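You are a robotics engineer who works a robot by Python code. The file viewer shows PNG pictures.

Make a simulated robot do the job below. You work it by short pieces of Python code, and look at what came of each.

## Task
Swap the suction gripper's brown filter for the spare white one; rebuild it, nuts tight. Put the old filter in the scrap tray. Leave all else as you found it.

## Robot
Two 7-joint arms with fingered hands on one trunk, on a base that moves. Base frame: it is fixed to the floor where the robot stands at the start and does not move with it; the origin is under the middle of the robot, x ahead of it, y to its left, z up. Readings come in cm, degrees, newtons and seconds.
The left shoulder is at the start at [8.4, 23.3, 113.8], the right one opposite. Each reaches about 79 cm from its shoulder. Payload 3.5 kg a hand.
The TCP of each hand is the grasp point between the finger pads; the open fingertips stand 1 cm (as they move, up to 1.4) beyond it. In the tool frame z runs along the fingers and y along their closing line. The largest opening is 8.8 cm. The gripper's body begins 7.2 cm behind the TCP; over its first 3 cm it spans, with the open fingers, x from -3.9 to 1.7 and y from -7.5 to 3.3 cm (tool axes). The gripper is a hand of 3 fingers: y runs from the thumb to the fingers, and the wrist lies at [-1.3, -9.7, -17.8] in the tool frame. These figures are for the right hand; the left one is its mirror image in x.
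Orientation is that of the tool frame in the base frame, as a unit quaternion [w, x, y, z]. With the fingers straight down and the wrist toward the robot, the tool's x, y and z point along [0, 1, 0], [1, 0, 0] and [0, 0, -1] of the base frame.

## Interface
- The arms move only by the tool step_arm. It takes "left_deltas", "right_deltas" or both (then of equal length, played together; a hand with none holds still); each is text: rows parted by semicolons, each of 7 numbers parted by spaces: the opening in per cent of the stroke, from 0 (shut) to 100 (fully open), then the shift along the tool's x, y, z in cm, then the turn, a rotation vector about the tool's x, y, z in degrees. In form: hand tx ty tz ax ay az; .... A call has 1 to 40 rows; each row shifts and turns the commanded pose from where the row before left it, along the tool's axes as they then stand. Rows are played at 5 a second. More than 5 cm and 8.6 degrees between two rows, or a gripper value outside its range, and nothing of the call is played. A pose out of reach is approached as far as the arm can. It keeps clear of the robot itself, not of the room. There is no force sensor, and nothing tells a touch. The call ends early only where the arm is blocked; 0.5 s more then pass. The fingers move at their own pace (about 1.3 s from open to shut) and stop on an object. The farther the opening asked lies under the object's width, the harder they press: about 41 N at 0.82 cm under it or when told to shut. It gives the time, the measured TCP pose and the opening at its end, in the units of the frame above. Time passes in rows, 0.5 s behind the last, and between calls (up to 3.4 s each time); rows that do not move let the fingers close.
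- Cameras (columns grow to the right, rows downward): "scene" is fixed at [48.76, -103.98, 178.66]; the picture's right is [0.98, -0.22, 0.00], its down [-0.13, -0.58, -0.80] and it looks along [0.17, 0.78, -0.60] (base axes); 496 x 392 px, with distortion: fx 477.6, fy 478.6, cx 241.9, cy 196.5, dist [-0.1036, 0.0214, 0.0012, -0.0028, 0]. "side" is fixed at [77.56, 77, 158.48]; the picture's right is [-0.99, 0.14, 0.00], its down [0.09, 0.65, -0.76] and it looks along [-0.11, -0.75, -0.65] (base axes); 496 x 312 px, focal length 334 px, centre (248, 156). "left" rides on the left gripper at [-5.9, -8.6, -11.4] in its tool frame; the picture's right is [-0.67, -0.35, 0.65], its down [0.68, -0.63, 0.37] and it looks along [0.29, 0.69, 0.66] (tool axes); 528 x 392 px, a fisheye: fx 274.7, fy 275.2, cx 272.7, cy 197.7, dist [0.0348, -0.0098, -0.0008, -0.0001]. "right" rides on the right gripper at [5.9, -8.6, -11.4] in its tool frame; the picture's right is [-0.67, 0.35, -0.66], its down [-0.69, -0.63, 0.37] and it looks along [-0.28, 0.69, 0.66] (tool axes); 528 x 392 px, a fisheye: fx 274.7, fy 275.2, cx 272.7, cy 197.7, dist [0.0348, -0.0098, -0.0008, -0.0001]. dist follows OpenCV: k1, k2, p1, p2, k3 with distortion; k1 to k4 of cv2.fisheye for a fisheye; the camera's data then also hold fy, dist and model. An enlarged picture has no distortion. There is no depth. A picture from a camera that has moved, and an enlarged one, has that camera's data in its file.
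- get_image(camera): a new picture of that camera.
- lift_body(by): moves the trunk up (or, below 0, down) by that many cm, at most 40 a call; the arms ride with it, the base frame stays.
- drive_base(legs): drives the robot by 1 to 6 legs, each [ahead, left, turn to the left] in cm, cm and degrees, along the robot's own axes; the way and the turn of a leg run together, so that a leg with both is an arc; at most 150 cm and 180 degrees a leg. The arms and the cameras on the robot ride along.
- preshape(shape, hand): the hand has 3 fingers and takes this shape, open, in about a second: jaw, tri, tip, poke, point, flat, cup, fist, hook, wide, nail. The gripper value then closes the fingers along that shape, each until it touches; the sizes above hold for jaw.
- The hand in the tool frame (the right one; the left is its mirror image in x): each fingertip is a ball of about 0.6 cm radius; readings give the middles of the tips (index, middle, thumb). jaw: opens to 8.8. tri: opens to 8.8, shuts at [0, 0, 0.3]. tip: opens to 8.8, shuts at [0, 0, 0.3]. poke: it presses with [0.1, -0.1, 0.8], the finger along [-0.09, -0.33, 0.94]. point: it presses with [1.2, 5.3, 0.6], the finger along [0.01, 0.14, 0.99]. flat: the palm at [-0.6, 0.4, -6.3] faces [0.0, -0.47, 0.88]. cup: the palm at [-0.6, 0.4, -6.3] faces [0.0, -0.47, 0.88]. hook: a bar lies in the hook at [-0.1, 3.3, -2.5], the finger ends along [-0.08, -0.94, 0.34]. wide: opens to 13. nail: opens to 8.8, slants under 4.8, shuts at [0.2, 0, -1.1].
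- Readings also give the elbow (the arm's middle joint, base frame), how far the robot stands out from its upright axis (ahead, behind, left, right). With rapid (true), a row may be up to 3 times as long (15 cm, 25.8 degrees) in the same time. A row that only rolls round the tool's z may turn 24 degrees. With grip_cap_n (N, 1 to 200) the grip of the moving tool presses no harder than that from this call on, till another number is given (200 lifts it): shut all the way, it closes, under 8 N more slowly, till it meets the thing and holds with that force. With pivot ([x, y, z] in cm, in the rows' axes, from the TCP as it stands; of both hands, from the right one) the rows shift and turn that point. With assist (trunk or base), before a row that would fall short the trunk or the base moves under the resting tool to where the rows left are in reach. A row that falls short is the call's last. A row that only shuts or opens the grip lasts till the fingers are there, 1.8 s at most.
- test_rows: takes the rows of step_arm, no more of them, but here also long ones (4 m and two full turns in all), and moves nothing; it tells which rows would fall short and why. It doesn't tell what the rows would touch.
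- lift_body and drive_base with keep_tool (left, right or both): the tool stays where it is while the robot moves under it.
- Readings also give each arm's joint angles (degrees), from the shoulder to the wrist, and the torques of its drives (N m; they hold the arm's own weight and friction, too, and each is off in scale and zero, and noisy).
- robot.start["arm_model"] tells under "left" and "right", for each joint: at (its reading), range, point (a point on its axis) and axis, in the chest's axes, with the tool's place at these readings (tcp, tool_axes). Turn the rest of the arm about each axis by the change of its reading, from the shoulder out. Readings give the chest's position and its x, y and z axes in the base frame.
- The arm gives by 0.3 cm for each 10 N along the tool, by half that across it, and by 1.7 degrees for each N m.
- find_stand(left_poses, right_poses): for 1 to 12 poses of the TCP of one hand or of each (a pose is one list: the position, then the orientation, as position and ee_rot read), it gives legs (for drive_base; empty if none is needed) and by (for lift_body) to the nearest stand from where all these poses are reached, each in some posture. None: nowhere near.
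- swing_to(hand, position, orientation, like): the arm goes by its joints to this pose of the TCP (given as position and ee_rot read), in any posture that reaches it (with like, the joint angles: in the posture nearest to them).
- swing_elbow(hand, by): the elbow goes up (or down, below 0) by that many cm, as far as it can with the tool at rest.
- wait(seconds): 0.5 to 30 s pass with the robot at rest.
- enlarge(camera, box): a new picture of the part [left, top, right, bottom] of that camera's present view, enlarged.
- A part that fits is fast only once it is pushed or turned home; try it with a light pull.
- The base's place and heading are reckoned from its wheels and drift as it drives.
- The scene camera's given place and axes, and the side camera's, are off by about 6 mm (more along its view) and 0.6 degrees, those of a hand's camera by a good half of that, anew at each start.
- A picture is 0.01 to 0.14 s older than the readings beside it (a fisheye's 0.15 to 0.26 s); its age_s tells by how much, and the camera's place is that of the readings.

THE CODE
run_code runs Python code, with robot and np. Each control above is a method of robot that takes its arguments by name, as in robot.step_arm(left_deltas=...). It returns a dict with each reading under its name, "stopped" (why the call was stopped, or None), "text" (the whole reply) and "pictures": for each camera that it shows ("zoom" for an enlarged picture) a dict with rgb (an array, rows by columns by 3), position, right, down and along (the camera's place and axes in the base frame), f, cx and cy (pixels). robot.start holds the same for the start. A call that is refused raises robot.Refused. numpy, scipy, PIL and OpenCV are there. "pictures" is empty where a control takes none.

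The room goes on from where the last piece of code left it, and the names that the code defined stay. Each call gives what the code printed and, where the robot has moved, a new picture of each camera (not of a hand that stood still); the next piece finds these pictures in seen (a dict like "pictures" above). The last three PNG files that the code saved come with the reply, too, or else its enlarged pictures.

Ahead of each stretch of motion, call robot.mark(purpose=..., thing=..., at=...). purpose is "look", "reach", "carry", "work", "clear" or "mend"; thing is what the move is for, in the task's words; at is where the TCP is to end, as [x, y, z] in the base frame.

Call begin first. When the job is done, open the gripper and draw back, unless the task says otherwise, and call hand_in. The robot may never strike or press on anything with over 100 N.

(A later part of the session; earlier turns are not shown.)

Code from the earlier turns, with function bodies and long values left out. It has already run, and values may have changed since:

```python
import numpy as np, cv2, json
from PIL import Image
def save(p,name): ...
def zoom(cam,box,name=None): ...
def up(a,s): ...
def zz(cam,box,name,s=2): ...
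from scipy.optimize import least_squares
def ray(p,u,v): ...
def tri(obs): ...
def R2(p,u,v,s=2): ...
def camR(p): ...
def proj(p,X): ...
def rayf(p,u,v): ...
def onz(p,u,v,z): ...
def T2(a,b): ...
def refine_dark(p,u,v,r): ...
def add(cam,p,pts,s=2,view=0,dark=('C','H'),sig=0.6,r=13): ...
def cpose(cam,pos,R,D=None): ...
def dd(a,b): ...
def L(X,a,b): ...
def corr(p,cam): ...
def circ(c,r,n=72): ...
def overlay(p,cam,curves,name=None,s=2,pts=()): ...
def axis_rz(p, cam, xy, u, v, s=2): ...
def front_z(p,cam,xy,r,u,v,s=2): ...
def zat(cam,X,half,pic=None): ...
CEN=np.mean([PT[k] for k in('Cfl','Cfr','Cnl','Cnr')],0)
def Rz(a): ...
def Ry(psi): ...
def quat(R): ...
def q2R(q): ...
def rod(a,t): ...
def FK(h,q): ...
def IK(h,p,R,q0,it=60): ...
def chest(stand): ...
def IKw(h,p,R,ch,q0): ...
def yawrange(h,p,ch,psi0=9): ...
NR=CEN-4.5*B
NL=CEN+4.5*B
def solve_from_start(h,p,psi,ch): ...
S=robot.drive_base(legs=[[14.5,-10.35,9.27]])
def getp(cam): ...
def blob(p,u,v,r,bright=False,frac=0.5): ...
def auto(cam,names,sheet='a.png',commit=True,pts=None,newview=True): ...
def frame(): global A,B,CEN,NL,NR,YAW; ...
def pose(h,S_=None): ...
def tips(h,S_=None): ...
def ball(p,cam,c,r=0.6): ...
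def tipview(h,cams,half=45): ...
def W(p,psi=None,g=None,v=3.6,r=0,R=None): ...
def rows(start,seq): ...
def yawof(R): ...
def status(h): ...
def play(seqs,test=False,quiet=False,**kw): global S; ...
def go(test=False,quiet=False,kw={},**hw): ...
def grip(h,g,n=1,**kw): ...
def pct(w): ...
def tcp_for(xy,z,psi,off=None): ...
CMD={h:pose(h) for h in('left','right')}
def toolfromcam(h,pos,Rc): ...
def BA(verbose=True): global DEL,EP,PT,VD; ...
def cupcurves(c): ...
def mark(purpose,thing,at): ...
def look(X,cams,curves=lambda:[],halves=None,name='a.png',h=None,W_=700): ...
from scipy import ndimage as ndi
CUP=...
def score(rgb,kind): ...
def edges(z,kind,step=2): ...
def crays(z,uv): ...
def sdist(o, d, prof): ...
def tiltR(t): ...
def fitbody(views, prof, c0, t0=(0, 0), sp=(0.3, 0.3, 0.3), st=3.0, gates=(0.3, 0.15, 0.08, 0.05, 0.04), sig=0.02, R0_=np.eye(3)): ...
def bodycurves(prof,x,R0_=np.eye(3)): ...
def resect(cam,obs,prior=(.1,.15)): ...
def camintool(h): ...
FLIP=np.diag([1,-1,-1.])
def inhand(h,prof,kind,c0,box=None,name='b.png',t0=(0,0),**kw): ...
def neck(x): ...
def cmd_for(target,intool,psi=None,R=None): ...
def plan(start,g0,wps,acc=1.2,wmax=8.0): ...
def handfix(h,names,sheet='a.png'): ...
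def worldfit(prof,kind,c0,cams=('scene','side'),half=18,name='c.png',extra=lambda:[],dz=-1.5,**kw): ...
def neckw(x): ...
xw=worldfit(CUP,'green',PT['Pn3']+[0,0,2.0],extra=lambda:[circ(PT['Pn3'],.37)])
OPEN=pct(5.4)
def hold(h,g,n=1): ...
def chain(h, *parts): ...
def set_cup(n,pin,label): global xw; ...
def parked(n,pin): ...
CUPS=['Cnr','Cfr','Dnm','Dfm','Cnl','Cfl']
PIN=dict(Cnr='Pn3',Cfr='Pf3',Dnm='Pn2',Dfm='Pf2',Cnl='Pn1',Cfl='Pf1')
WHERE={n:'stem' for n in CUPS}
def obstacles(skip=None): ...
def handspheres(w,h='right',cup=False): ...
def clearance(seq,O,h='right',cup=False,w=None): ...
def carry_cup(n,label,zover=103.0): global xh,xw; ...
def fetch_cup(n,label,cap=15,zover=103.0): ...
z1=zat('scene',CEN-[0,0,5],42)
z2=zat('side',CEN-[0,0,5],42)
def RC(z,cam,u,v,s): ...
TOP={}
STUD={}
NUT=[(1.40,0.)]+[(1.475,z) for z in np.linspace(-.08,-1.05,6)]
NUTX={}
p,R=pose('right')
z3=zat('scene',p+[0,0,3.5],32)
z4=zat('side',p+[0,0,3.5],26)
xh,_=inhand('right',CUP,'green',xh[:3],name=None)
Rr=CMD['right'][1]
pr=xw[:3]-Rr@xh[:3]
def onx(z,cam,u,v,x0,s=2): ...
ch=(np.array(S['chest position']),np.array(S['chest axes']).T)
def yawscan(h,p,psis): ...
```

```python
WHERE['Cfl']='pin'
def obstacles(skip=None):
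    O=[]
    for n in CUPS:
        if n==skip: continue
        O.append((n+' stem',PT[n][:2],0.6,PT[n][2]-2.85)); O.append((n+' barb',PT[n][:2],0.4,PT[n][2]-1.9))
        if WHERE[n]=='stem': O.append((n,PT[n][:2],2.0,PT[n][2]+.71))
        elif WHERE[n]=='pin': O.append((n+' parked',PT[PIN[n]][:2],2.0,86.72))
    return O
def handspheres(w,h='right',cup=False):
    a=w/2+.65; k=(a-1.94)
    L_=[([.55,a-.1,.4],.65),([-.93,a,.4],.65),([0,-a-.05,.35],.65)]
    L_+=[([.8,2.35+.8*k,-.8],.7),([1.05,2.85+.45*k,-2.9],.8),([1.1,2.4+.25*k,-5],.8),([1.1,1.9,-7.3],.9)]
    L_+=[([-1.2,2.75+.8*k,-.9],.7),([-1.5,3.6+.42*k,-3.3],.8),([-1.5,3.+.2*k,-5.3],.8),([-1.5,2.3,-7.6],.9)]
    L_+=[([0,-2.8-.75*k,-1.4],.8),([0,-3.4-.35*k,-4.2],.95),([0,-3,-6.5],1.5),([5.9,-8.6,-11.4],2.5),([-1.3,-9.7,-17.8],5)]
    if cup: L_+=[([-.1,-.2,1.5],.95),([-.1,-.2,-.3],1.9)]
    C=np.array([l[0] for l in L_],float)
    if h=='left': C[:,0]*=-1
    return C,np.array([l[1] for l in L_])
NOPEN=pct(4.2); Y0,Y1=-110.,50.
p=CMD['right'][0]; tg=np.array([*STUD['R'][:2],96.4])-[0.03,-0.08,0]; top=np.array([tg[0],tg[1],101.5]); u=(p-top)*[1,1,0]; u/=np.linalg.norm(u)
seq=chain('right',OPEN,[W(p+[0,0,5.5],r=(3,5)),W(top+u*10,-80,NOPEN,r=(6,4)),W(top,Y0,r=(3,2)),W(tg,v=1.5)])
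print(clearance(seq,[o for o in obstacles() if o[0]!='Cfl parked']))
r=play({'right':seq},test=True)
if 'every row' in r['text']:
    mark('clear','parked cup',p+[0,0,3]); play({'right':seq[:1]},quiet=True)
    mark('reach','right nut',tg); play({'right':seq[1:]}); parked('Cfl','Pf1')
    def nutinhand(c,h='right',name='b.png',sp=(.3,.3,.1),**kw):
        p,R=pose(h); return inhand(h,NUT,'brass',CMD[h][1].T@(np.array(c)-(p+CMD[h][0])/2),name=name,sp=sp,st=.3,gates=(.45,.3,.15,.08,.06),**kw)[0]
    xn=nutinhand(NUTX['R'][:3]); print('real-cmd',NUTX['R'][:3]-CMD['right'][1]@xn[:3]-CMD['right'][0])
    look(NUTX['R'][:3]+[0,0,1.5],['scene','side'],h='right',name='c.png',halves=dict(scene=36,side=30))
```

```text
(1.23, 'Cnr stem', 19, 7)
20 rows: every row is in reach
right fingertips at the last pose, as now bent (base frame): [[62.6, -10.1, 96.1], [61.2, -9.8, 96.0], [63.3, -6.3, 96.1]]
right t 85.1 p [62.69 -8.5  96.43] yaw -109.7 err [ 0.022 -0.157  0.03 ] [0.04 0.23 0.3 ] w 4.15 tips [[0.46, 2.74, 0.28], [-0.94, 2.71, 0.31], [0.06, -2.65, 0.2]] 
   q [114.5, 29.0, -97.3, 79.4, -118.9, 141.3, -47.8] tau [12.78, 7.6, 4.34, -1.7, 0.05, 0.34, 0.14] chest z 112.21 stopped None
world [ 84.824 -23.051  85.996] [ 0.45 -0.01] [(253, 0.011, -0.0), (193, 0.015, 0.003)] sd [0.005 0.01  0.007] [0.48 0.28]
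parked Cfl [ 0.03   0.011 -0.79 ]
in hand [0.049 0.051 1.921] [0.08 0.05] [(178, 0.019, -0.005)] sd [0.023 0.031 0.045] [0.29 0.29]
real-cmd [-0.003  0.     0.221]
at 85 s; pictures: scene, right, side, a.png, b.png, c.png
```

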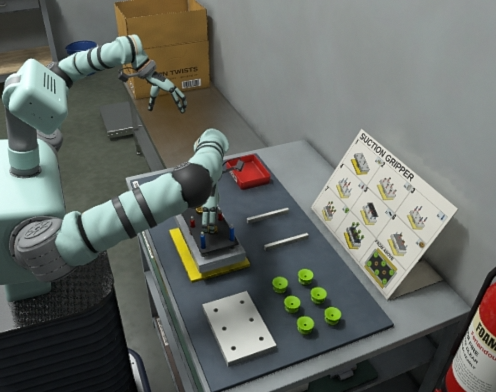

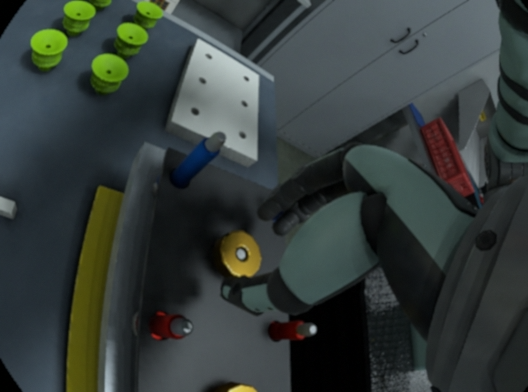

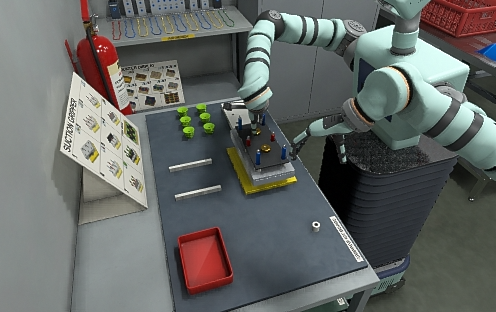

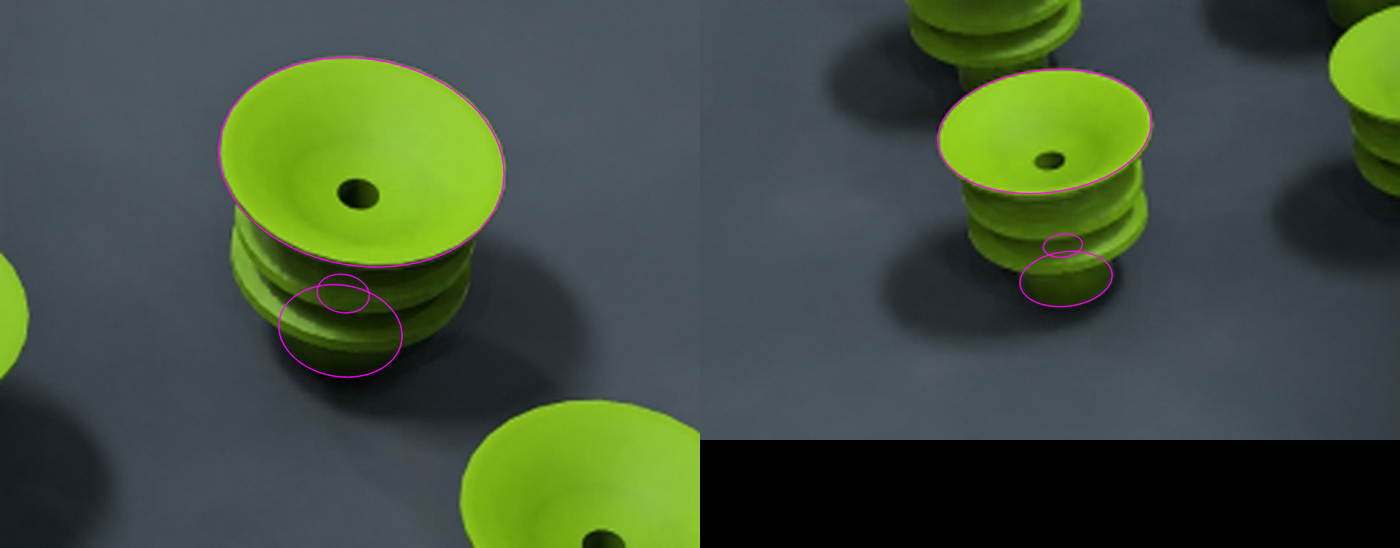

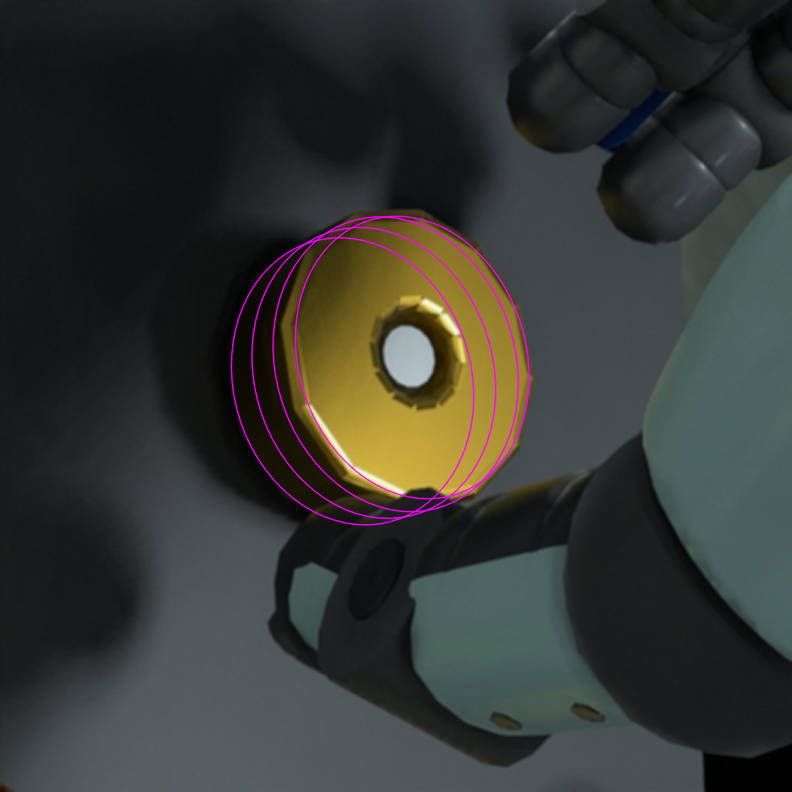

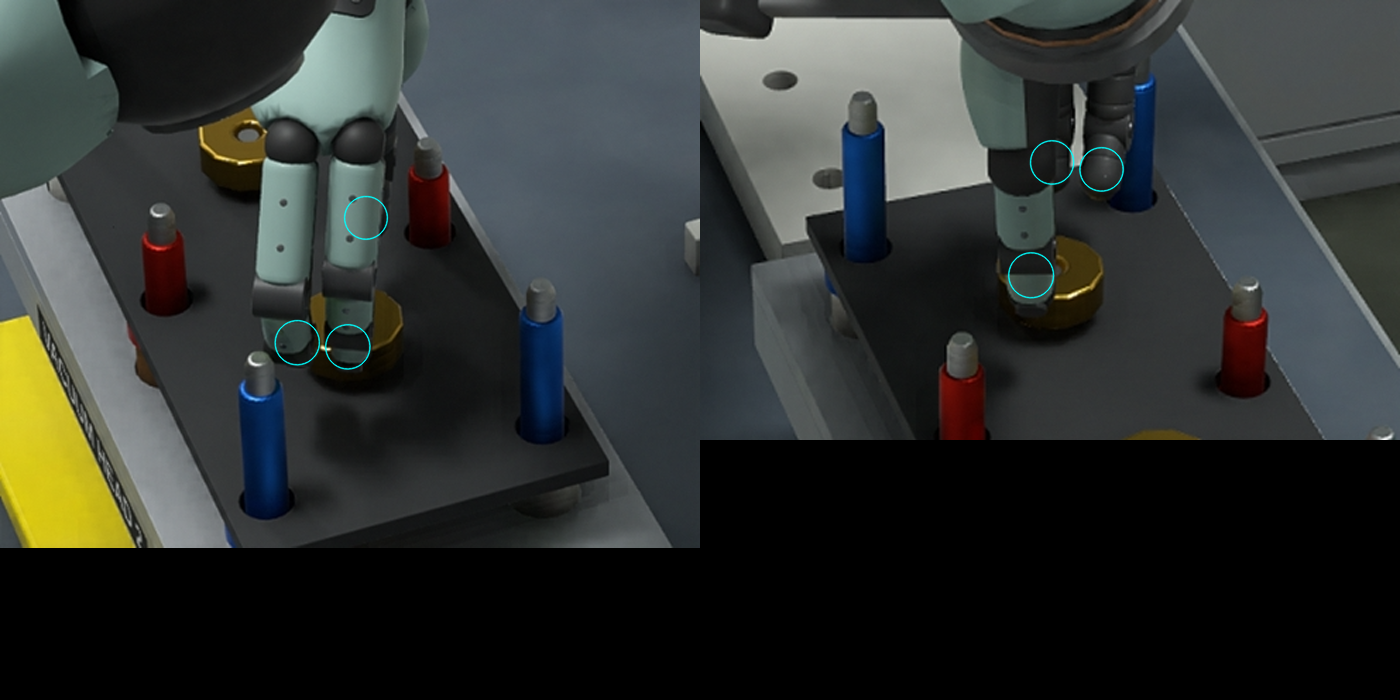

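```python
def toolcam(h,z):
    o,Rc=camintool(h); return dict(z,position=o,right=Rc[:,0],down=Rc[:,1],along=Rc[:,2])
def zoomtool(h,c,half=45):
    u,v=proj(toolcam(h,getp(h)),c)[0]; return zoom(h,[int(u-half),int(v-half),int(u+half),int(v+half)])
def studinhand(n,h='right',name='b.png'):
    p,R=pose(h); pz=(p+CMD[h][0])/2; c=CMD[h][1].T@(STUD[n]-pz); z=zoomtool(h,c); q=toolcam(h,z); u,v=proj(q,c)[0]
    a=cv2.GaussianBlur(z['rgb'].astype(np.float32),(0,0),1); m=(a[...,2]>0.8*a[...,0])&(a[...,2]>25); m=ndi.binary_opening(m,iterations=3); lab,k=ndi.label(m); best=None
    area=cv2.contourArea(proj(q,circ(c,.29)).astype(np.float32))
    for i in range(1,k+1):
        yy,xx=np.nonzero(lab==i); d=np.hypot(xx.mean()-u,yy.mean()-v)
        if .45<len(xx)/area<1.6 and d<60 and(best is None or d<best[0]): best=(d,xx.mean(),yy.mean(),len(xx)/area)
    im=z['rgb'].copy()
    if best is None: print('no stud'); Image.fromarray(up(im,1.5)).save(name); return None
    d=rayf(q,best[1],best[2]); X=q['position']+d*(c[2]-q['position'][2])/d[2]
    cv2.drawMarker(im,(int(best[1]),int(best[2])),(255,0,0),cv2.MARKER_CROSS,10,1)
    if name: Image.fromarray(up(im,1.5)).save(name)
    print('stud in hand',X,'area',round(best[3],2),'real-cmd',(STUD[n]-CMD[h][1]@X-CMD[h][0])); return X
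X=studinhand('R')
zq=zoomtool('right',X,70); q=toolcam('right',zq); uv,n=edges(zq,'brass'); print(fitbody([(q['position'],crays(zq,uv)@camR(q).T)],[(1.42,0),(1.475,-.08)],X-[0,0,.13],R0_=FLIP,sp=(.3,.3,.3),st=.3,gates=(.2,.1,.06)))
```

```text
stud in hand [ 0.144 -0.101  1.842] area 1.19 real-cmd [-0.14  -0.126  0.015]
(array([0.056, 0.042, 1.918, 0.002, 0.001]), [(184, 0.019, 0.0)], array([0.023, 0.039, 0.055, 0.005, 0.005]))
at 85 s; pictures: b.png
```

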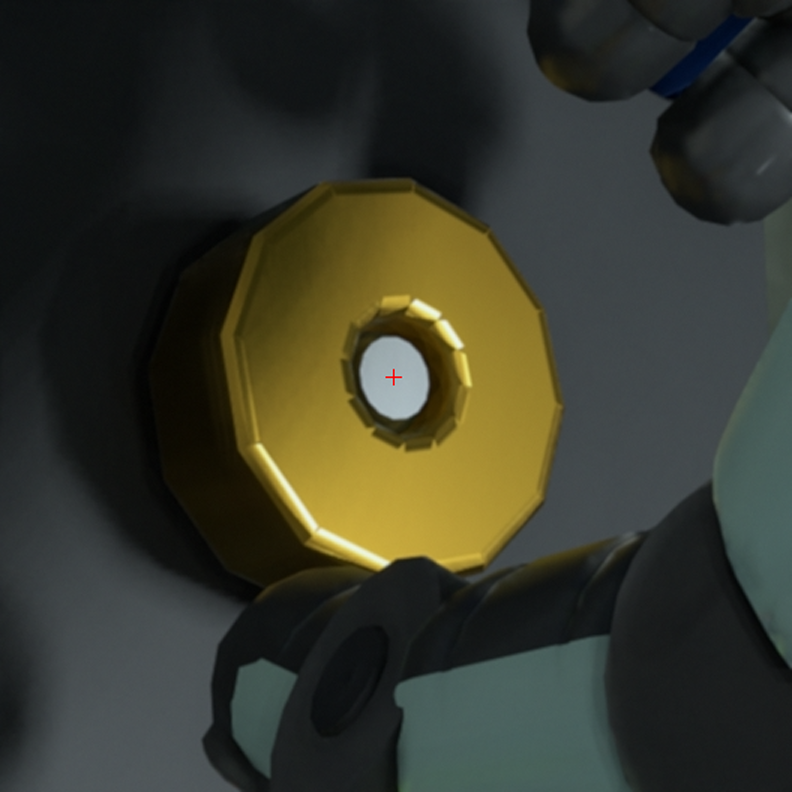

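```python
BN=np.array([-0.07,-0.08,0.05]); ZN=94.5
tg=np.array([*STUD['R'][:2],ZN])-BN; mark('reach','right nut',tg)
play({'right':chain('right',[W(tg,v=.9)],0)},grip_cap_n=41)
X=studinhand('R')
look(NUTX['R'][:3]+[0,0,1.],['scene','side'],h='right',name='c.png',halves=dict(scene=26,side=22))
```

```text
right t 87.4 p [62.88 -8.45 94.3 ] yaw -109.7 err [ 0.112 -0.107 -0.15 ] [-0.05  0.36  0.3 ] w 1.8 tips [[0.5, 1.51, 0.23], [-1.09, 1.6, 0.33], [0.2, -1.74, 0.21]] 
   q [112.0, 28.2, -97.2, 79.1, -119.4, 139.4, -45.9] tau [13.27, 6.63, 4.33, -0.93, 0.53, 0.92, 0.12] chest z 112.21 stopped None
stud in hand [ 0.085 -0.148 -0.198] area 1.14 real-cmd [-0.2   -0.19  -0.075]
at 87 s; pictures: scene, right, side, b.png, c.png
```

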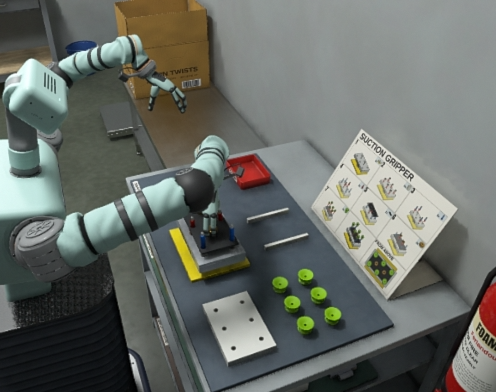

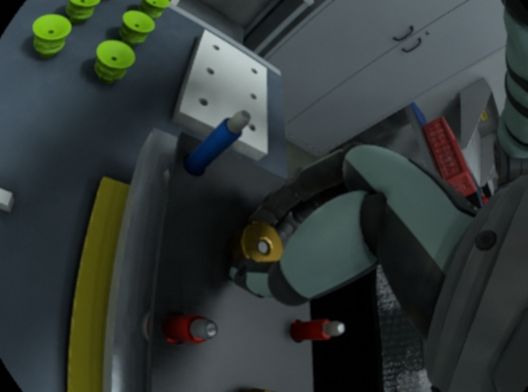

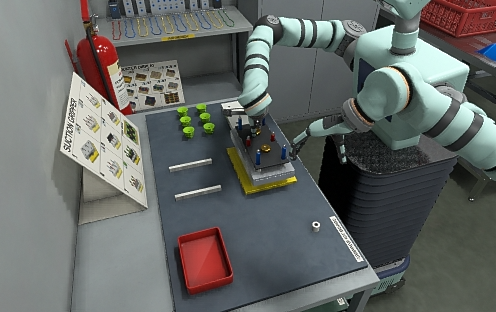

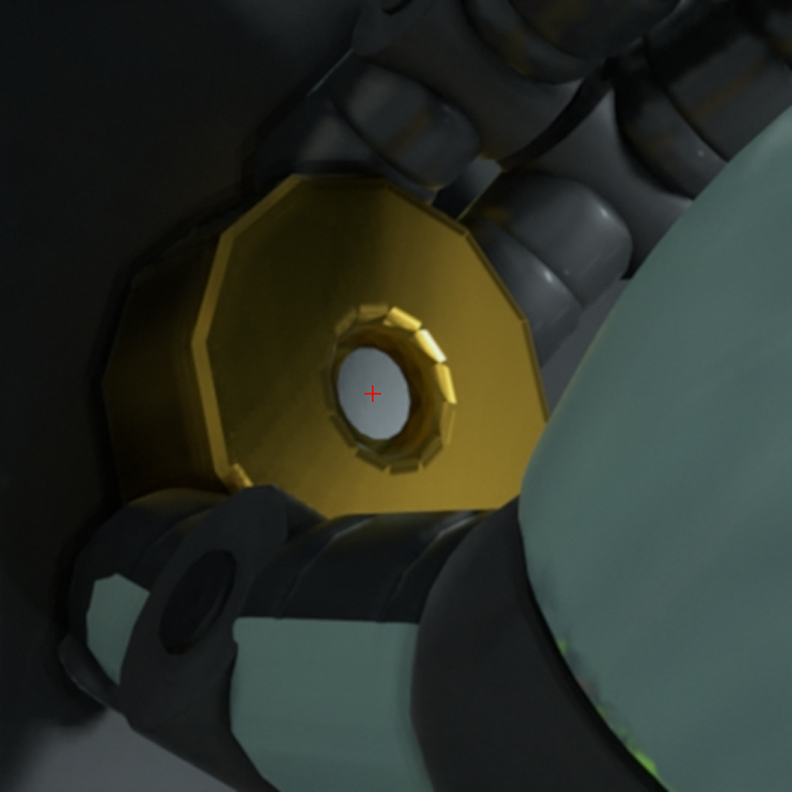

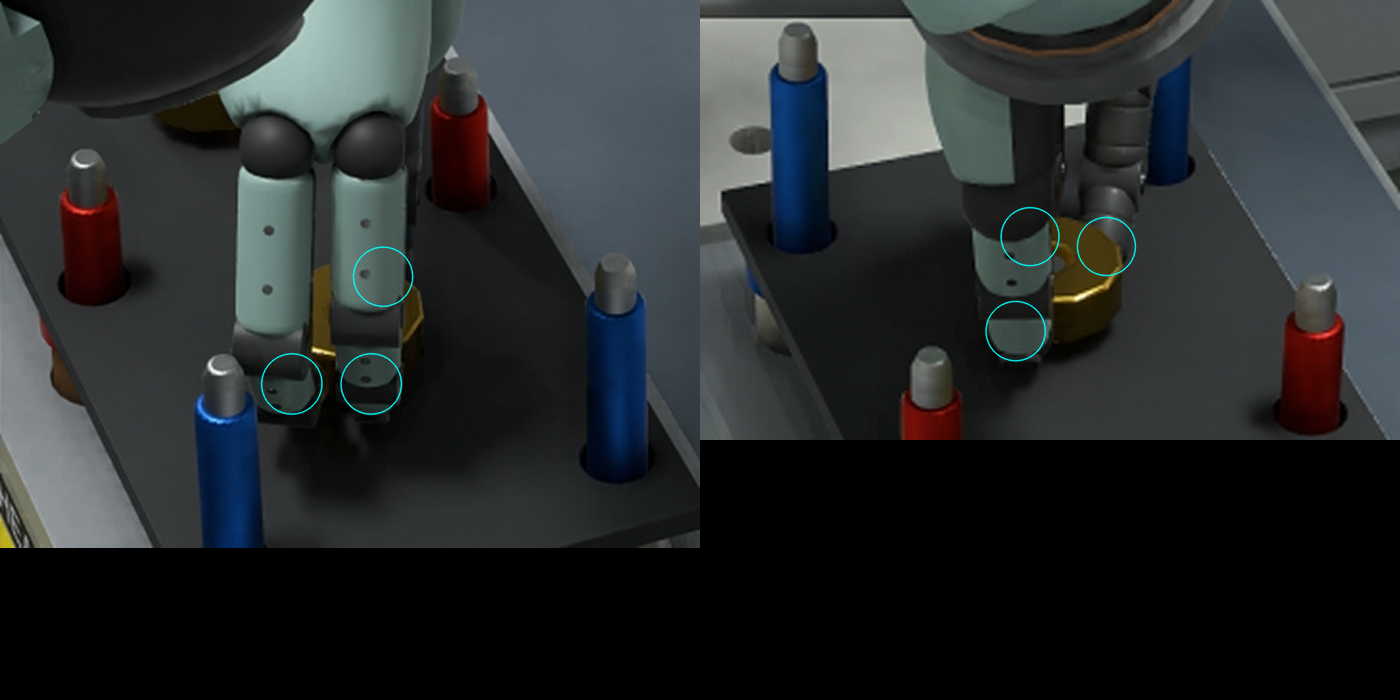

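```python
def nutphase(c,h='right',name='b.png'):
    # c: the nut's top centre in the tool frame; gives centre and the 12-gon's phase there
    z=zoomtool(h,c,44); q=toolcam(h,z); uv,n=edges(z,'brass',1); d=crays(z,uv)@camR(q).T; o=q['position']; zt=c[2]+.08
    P=(o+d*((zt-o[2])/d[:,2])[:,None])[:,:2]
    def res(x):
        v=P-x[:2]; th=np.degrees(np.arctan2(v[:,1],v[:,0])); return np.linalg.norm(v,axis=1)*np.cos(np.radians((th-x[2])%30-15))-x[3]
    best=None
    for ph in range(0,30,5):
        x=np.array([c[0],c[1],ph,1.45])
        for g in(.25,.1,.04):
            k=np.abs(res(x))<g
            if k.sum()<20: break
            x=least_squares(lambda x:np.r_[res(x)[k],(x[3]-1.45)*3],x,loss='cauchy',f_scale=g/4).x
        sc_=np.exp(-(res(x)/.012)**2).sum()
        if best is None or sc_>best[0]: best=(sc_,x)
    x=best[1]; t=np.radians(x[2]+30*np.arange(13)); poly=np.c_[x[0]+x[3]/np.cos(np.radians(15))*np.cos(t),x[1]+x[3]/np.cos(np.radians(15))*np.sin(t),np.full(13,zt)]
    im=up(z['rgb'],1.3).copy(); cv2.polylines(im,[np.round(((proj(q,poly)+.5)*1.3-.5)*16).astype(np.int32)],False,(255,0,255),1,cv2.LINE_AA,4)
    if name: Image.fromarray(im).save(name)
    wph=(yawof(pose(h)[1])+90-x[2])%30
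    print('nut in hand',x[:2],'r',x[3].round(3),'phase in hand %.1f, in the room %.1f'%(x[2]%30,wph),'score',round(best[0])); return x
nutphase(X-[0,0,.13],name='a.png')
def turnseq(y0,y1,p0,p1,g0,g1=None,rate=8.4):
    n=int(np.ceil(abs(y1-y0)/rate))+2; w_=np.ones(n); w_[0]=w_[-1]=.35; w_[1]=w_[-2]=.7; s=np.cumsum(w_)/w_.sum()
    return [(p0+(p1-p0)*f,Ry(y0+(y1-y0)*f),g0) for f in s]
p=CMD['right'][0]; mark('work','unscrew right nut',p)
play({'right':turnseq(Y0,Y0+45,p,p,0.,rate=6)})
X=studinhand('R',name=None); nutphase(X-[0,0,.13])
```

```text
nut in hand [ 0.083 -0.202] r 1.514 phase in hand 0.6, in the room 9.7 score 183
right t 89.7 p [63.06 -8.42 94.45] yaw -64.8 err [ 0.292 -0.077  0.   ] [-0.22 -0.05  0.18] w 1.58 tips [[0.55, 1.62, 0.29], [-0.77, 1.66, 0.42], [-0.07, -1.77, 0.3]] 
   q [117.3, 32.0, -100.2, 98.4, -128.9, 124.5, -64.5] tau [11.42, 5.39, 4.18, 0.34, 1.11, 0.83, -0.03] chest z 112.26 stopped None
stud in hand [-0.075 -0.101 -0.123] area 1.05 real-cmd [ 0.041 -0.14   0.   ]
nut in hand [-0.132 -0.153] r 1.526 phase in hand 23.2, in the room 2.0 score 145
at 90 s; pictures: scene, right, side, a.png, b.png
```

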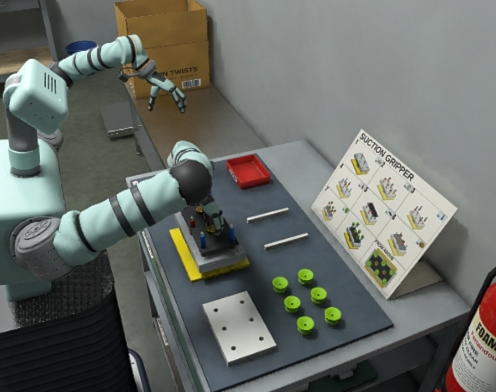

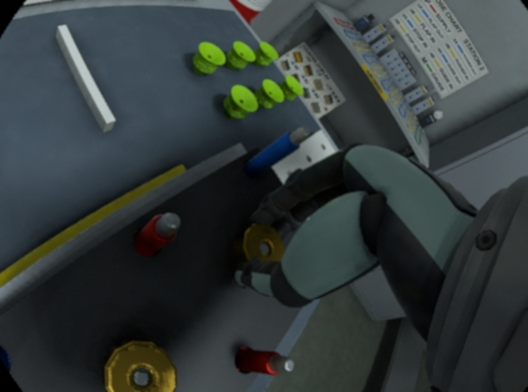

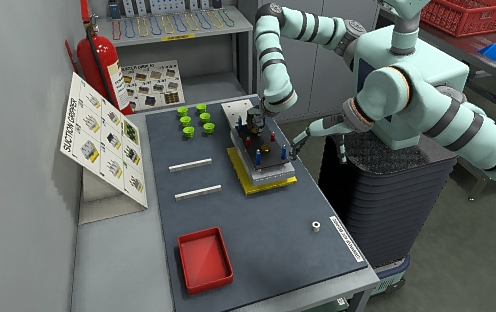

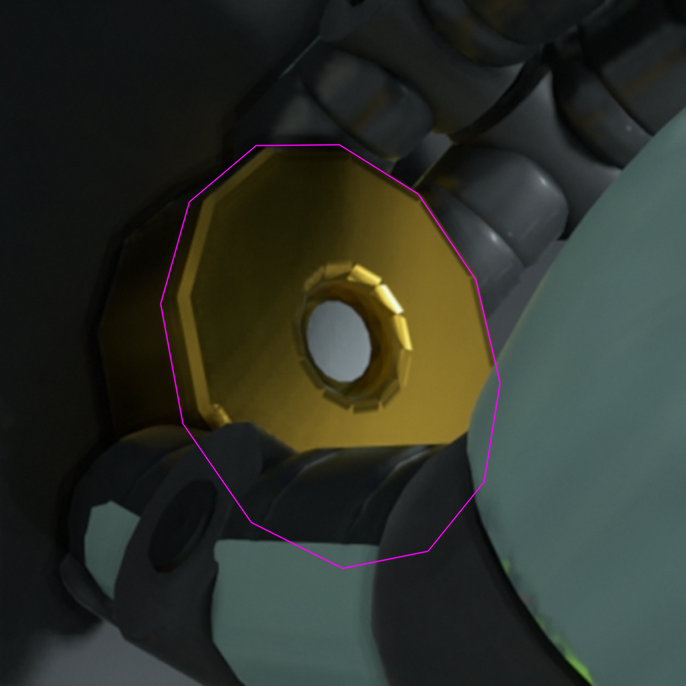

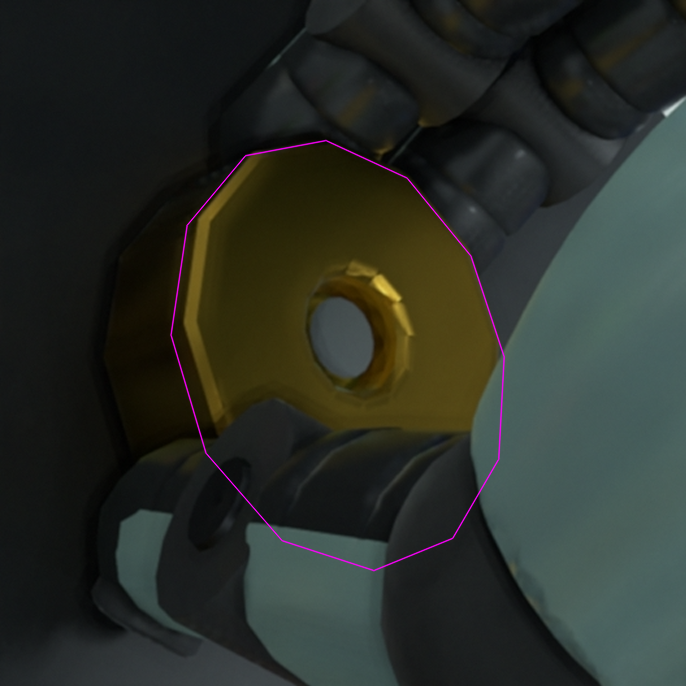

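```python
p=CMD['right'][0]; p1=np.array([*STUD['R'][:2],ZN])-[0.03,-0.1,0]
play({'right':turnseq(Y0+45,Y1,p,p1,0.)},grip_cap_n=15)
X=studinhand('R',name=None); 
if X is not None: nutphase(X-[0,0,.2])
xr=worldfit(NUT,'brass',NUTX['R'][:3]+[0,0,.05],dz=-.5,half=16,st=.5)
```

```text
right t 93.5 p [62.57 -8.31 94.49] yaw 50.4 err [-0.098  0.013 -0.01 ] [-0.11  0.04  0.38] w 1.97 tips [[0.48, 1.64, 0.38], [-0.95, 1.53, 0.32], [0.08, -1.83, 0.3]] 
   q [111.3, 63.2, -100.7, 123.3, -127.0, 47.9, -134.9] tau [11.36, 4.61, 4.65, -2.68, -0.55, 0.03, 0.08] chest z 112.18 stopped None
stud in hand [-0.028 -0.214 -0.078] area 1.1 real-cmd [ 0.147  0.082 -0.005]
nut in hand [-0.052 -0.212] r 1.462 phase in hand 29.5, in the room 20.9 score 251
world [62.706 -8.22  94.902] [0.57 0.19] [(14, 0.022, -0.003), (69, 0.015, -0.009)] sd [0.01  0.027 0.02 ] [0.4  0.46]
at 93 s; pictures: scene, right, side, b.png, c.png
```

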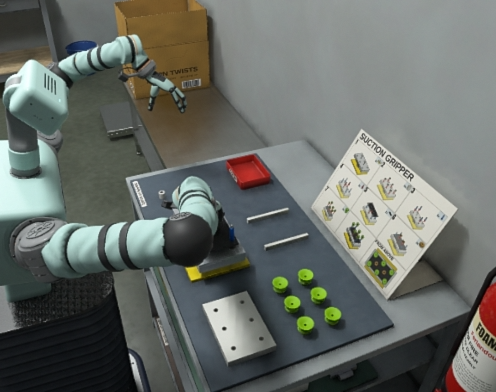

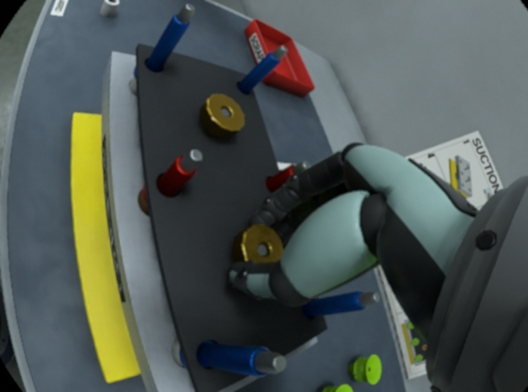

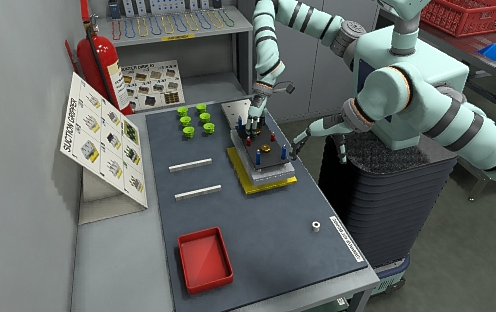

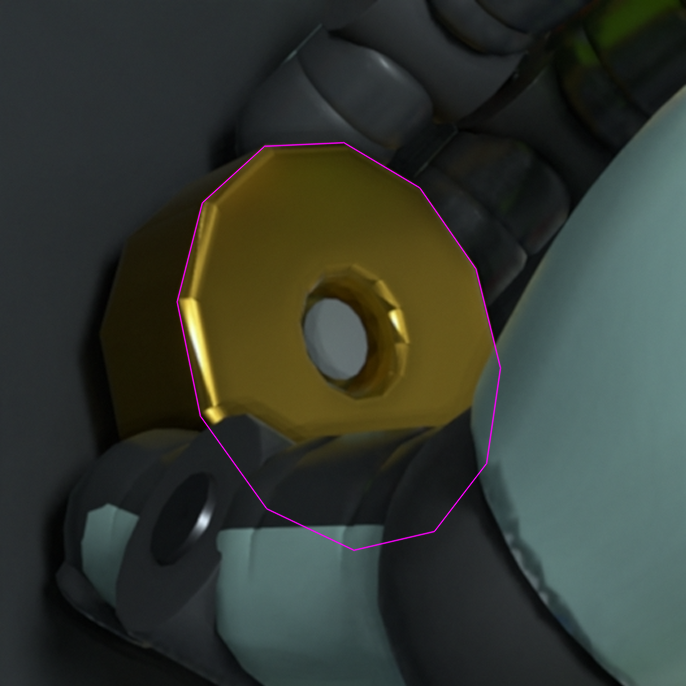

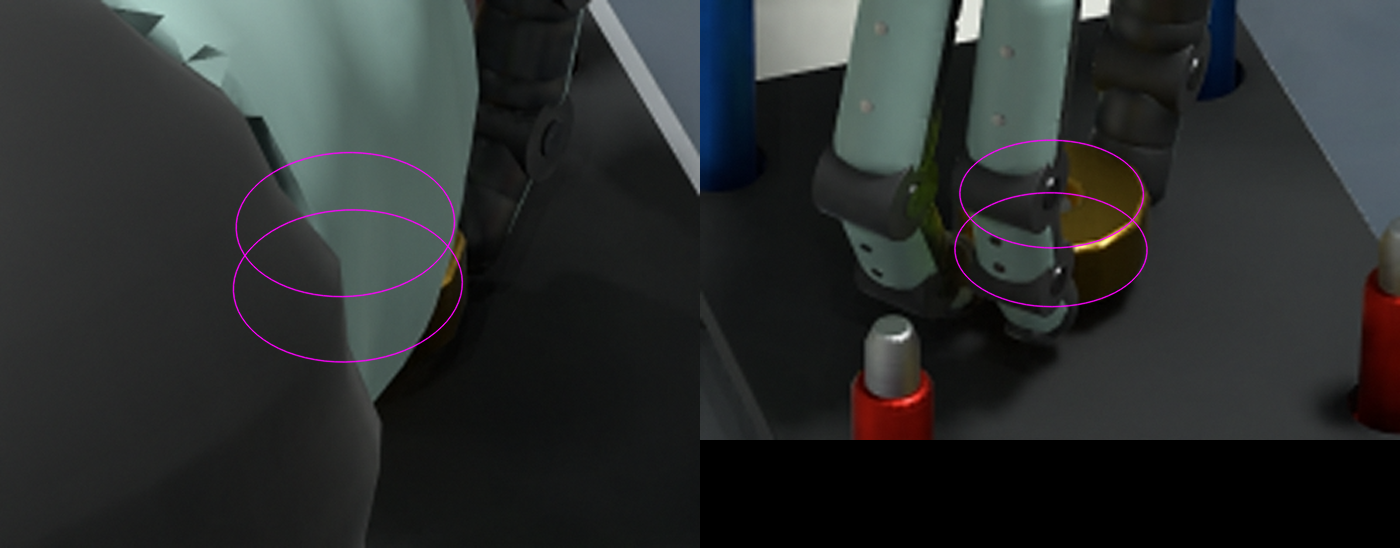

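```python
B0=np.array([-0.1,-0.07,0.0]); B1=np.array([0.04,-0.06,0.0]); PITCH=0.125
def nutheight(n,name='b.png'):
    X=studinhand(n,name=None)
    out={}
    if X is not None:
        x=nutphase(X-[0,0,NH[n]+.13],name=name); k=np.array([-5.9,8.6])/11.4; out['hand']=round(NH[n]+float((x[:2]-X[:2])@k/(k@k)),3)
    print('nut rise',out); return out
def sideheight(n,z0,cams=('side',),name='c.png'):
    x=worldfit([(1.40,0),(1.475,-.08)],'brass',[*STUD[n][:2],94.7+z0],cams=cams,dz=-.3,half=14,st=.1,sp=(.005,.005,.2),name=name,gates=(.12,.08,.05)); print('rise (fixed cam)',round(x[2]-94.7,3)); return x[2]-94.7
NH={'R':0.06,'L':0.}; TURN={'R':161.,'L':0.}
def unscrew(n,label,lift=0.1,cap=15):
    c=np.array([*STUD[n][:2],ZN+NH[n]]); p=CMD['right'][0]; mark('work','unscrew '+label,c)
    seq=hold('right',NOPEN)+turnseq(Y1,Y0,p,c-B0,NOPEN)+[(c-B0,Ry(Y0),0.)]
    play({'right':seq},quiet=True,grip_cap_n=cap)
    h0=sideheight(n,NH[n],cams=('side','scene'),name='a.png')
    d=PITCH*(Y1-Y0)/360
    play({'right':turnseq(Y0,Y1,c-B0,c-B1+[0,0,d+lift],0.)}); NH[n]+=d; TURN[n]+=Y1-Y0
    nutheight(n); sideheight(n,NH[n]); print('turned',TURN[n],'expected rise',round(NH[n],3))
sideheight('R',.06,name=None)
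unscrew('R','right nut')
```

```text
world [62.696 -8.423 94.747] [0.01 0.01] [(62, 0.02, 0.001)] sd [0.004 0.005 0.009] [0.1 0.1]
rise (fixed cam) 0.047
world [62.697 -8.423 94.767] [0.02 0.01] [(60, 0.019, -0.006), (60, 0.02, -0.008)] sd [0.004 0.004 0.007] [0.1 0.1]
rise (fixed cam) 0.067
right t 105.6 p [62.61 -8.37 94.51] yaw 50.0 err [-0.048 -0.007 -0.206] [-0.22  0.08  0.01] w 2.01 tips [[0.56, 1.73, 0.24], [-1.02, 1.54, 0.43], [0.06, -1.79, 0.39]] 
   q [110.2, 63.2, -99.8, 123.1, -127.4, 48.8, -135.5] tau [11.2, 5.87, 5.04, -2.15, -0.54, -0.13, 0.12] chest z 112.35 stopped None
stud in hand [ 0.043 -0.086  0.04 ] area 1.03 real-cmd [ 0.128 -0.022 -0.103]
nut in hand [ 0.023 -0.084] r 1.472 phase in hand 20.9, in the room 29.1 score 269
nut rise {'hand': 0.13}
world [62.695 -8.423 94.798] [0.01 0.01] [(55, 0.017, 0.004)] sd [0.004 0.005 0.009] [0.1 0.1]
rise (fixed cam) 0.098
turned 321.0 expected rise 0.116
at 106 s; pictures: scene, side, a.png, b.png, c.png
```

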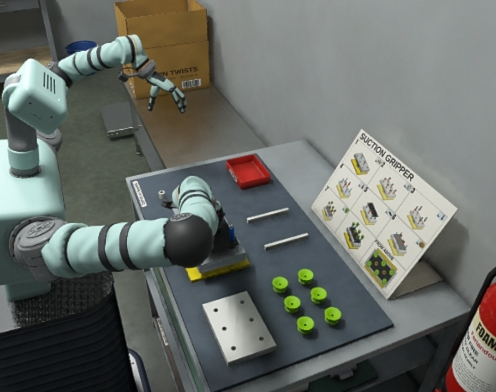

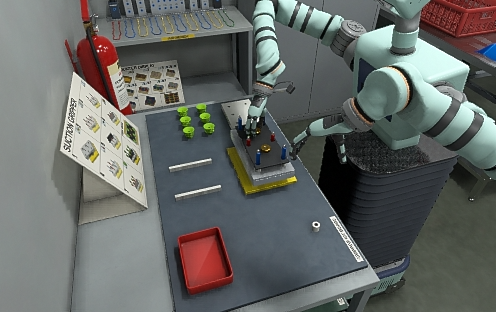

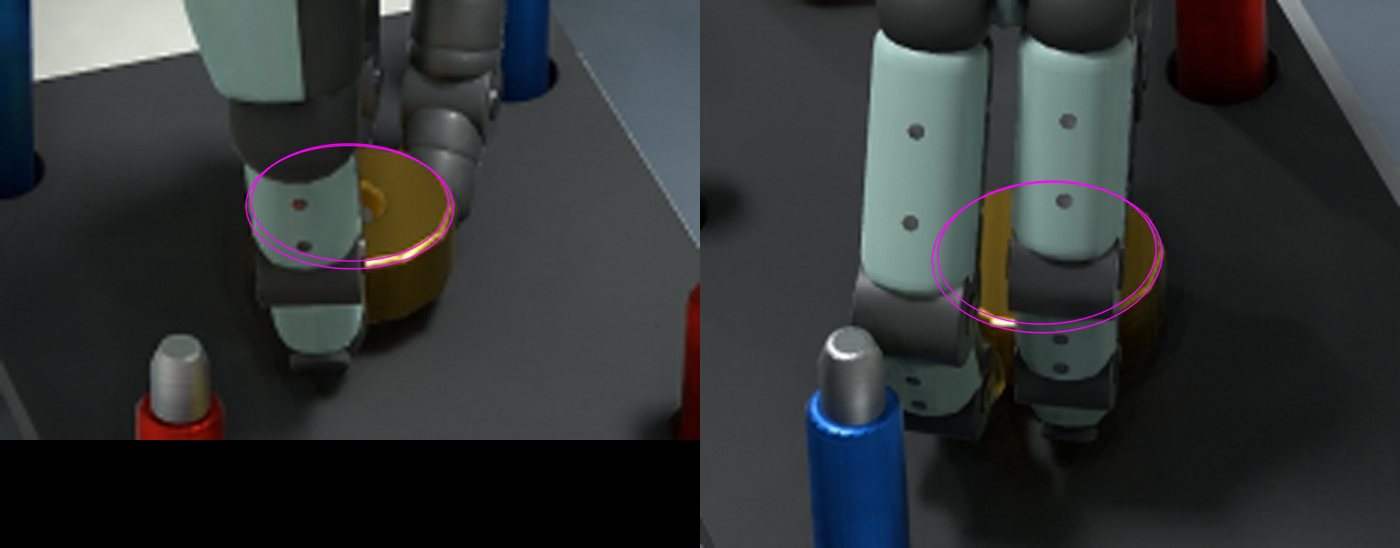

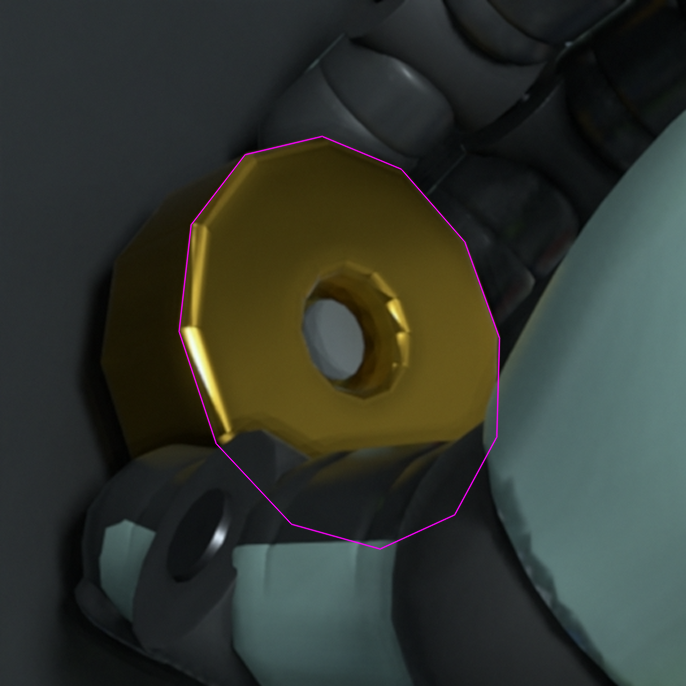

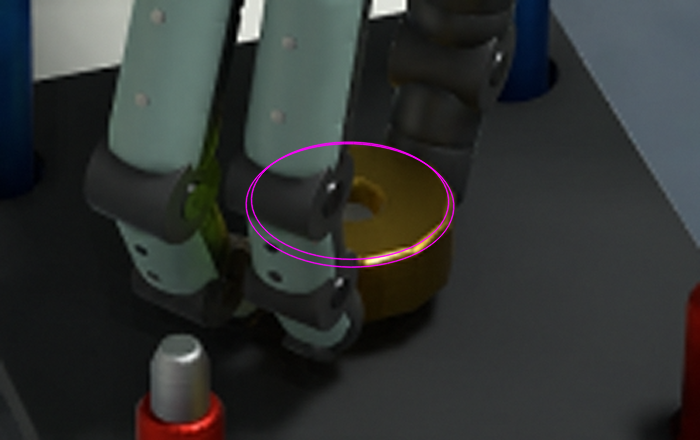

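```python
def sideheight(n,z0,cams=('side',),name='c.png'):
    import io,contextlib
    with contextlib.redirect_stdout(io.StringIO()):
        x=worldfit([(1.40,0),(1.475,-.08)],'brass',[*STUD[n][:2],94.7+z0],cams=cams,dz=-.3,half=14,st=.1,sp=(.005,.005,.2),name=name,gates=(.2,.12,.08,.05))
    return round(x[2]-94.7,3)
def unscrew(n,label,lift=0.15,cap=15):
    c=np.array([*STUD[n][:2],ZN+NH[n]]); p=CMD['right'][0]; mark('work','unscrew '+label,c); d=PITCH*(Y1-Y0)/360
    play({'right':hold('right',NOPEN)+turnseq(Y1,Y0,p,c-B0,NOPEN)+[(c-B0,Ry(Y0),0.)]},quiet=True,grip_cap_n=cap)
    h0=sideheight(n,NH[n],cams=('side','scene'),name='a.png')
    play({'right':turnseq(Y0,Y1,c-B0,c-B1+[0,0,d+lift],0.)},quiet=True); e0=NH[n]; NH[n]+=d; TURN[n]+=Y1-Y0
    h1=sideheight(n,NH[n]); print('turned',TURN[n],'before',h0,round(e0,3),'after',h1,round(NH[n],3),'err',pose('right')[0]-CMD['right'][0],'w',S['right_width'],S['right_joint torques'],S['stopped'])
    return abs(h1-NH[n]+0.012)<0.045 and not S['stopped']
for i in range(3):
    if not unscrew('R','right nut'): break
nutheight('R')
```

```text
turned 481.0 before 0.117 0.116 after 0.163 0.171 err [ 0.112 -0.157 -0.351] w 2.12 [11.86, 5.33, 5.93, -1.31, -0.31, -0.61, 0.12] None
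turned 641.0 before 0.17 0.171 after 0.218 0.227 err [ 0.072 -0.017 -0.327] w 2.13 [10.87, 3.97, 5.26, -0.56, -0.11, -0.42, 0.16] None
turned 801.0 before 0.221 0.227 after 0.276 0.282 err [-0.148  0.013 -0.312] w 2.14 [11.9, 6.65, 5.78, -3.63, -0.8, -0.44, 0.05] None
stud in hand [-0.194  0.063  0.204] area 0.6 real-cmd [-0.15   0.016 -0.156]
nut in hand [-0.18   0.005] r 1.495 phase in hand 27.5, in the room 22.6 score 241
nut rise {'hand': 0.221}
at 142 s; pictures: scene, side, a.png, c.png, b.png
```

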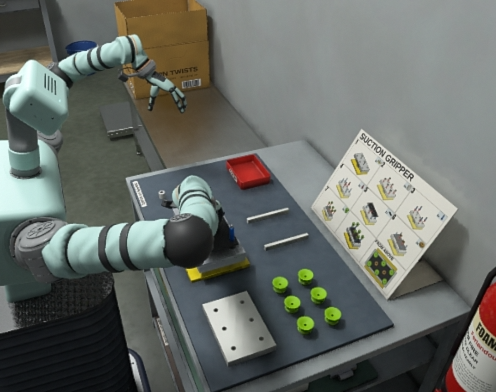

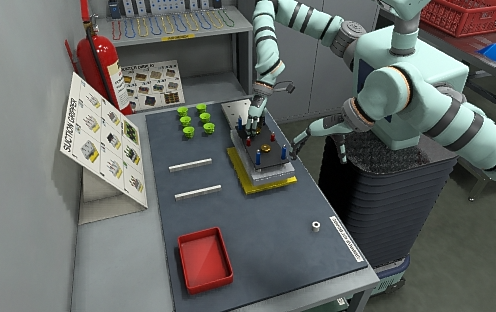

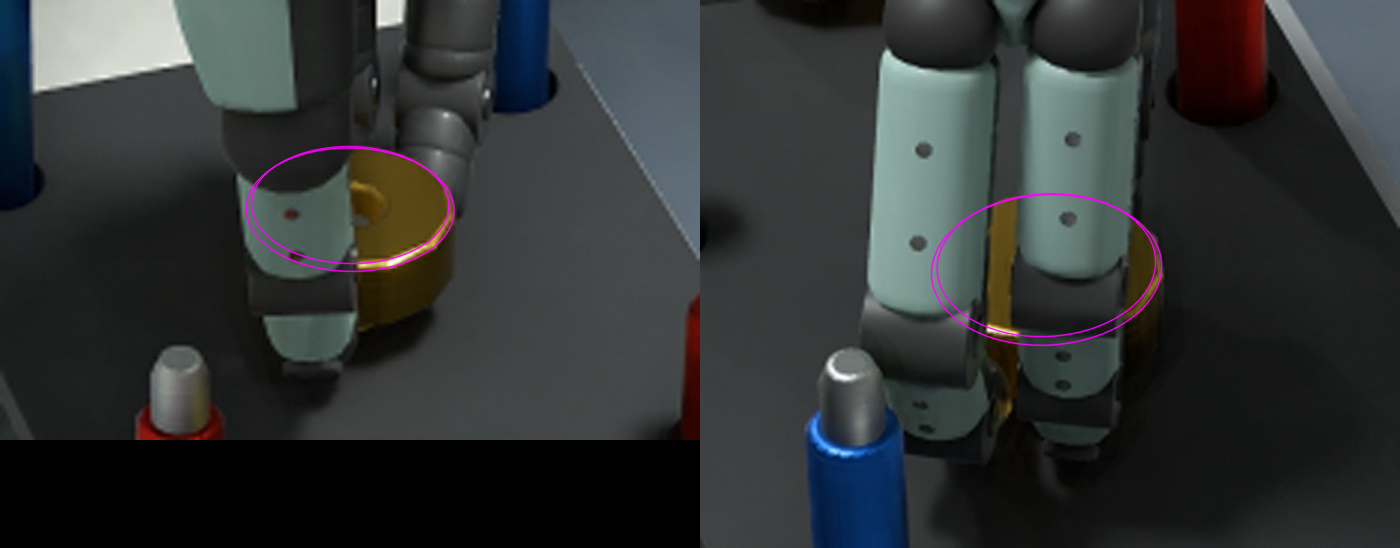

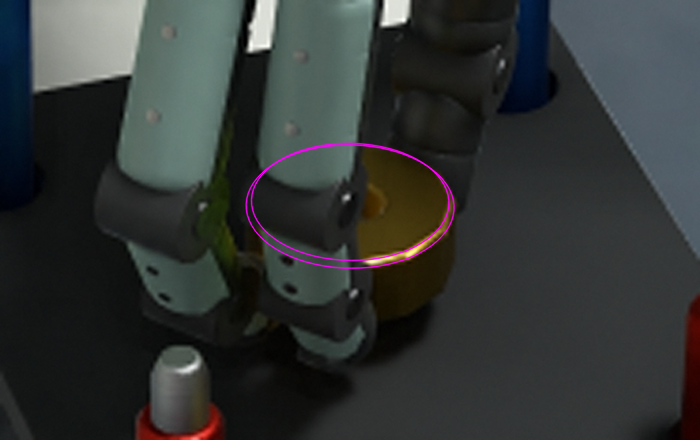

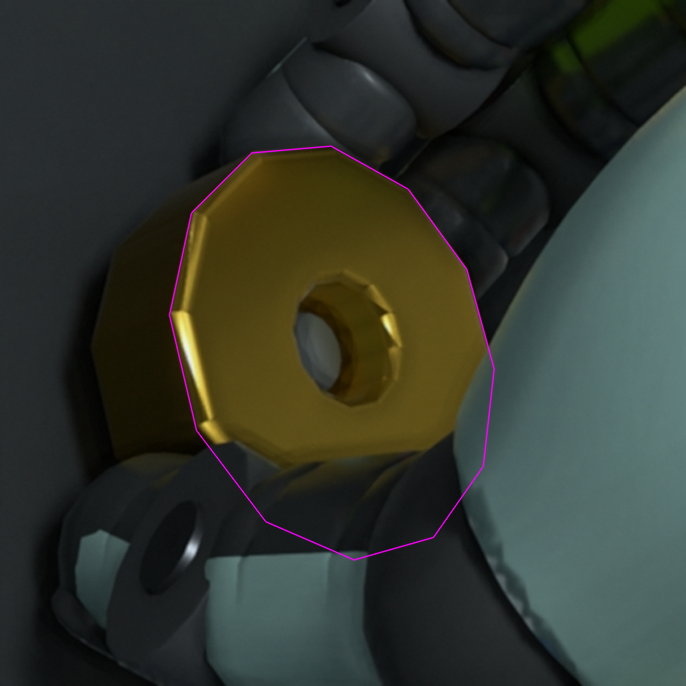

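```python
for i in range(4):
    if not unscrew('R','right nut',lift=0.1): break
z=zoom('scene',[354,152,368,168]); Image.fromarray(up(z['rgb'],1.5)).save('b.png')
```

```text
turned 961.0 before 0.291 0.282 after 0.339 0.338 err [-0.058 -0.007 -0.418] w 2.21 [12.01, 5.44, 5.95, -1.65, -0.43, -0.78, 0.15] None
turned 1121.0 before 0.337 0.338 after 0.38 0.393 err [ 0.102 -0.167 -0.513] w 2.19 [12.15, 3.76, 6.13, -1.07, -0.31, -1.21, 0.23] None
turned 1281.0 before 0.385 0.393 after 0.436 0.449 err [ 0.042 -0.107 -0.549] w 2.14 [11.24, 2.76, 5.52, 0.85, 0.18, -0.9, 0.25] None
turned 1441.0 before 0.44 0.449 after 0.487 0.504 err [ 0.032  0.003 -0.454] w 2.22 [12.18, 5.13, 5.87, -1.36, -0.31, -0.71, 0.13] None
at 190 s; pictures: scene, side, a.png, c.png, b.png
```

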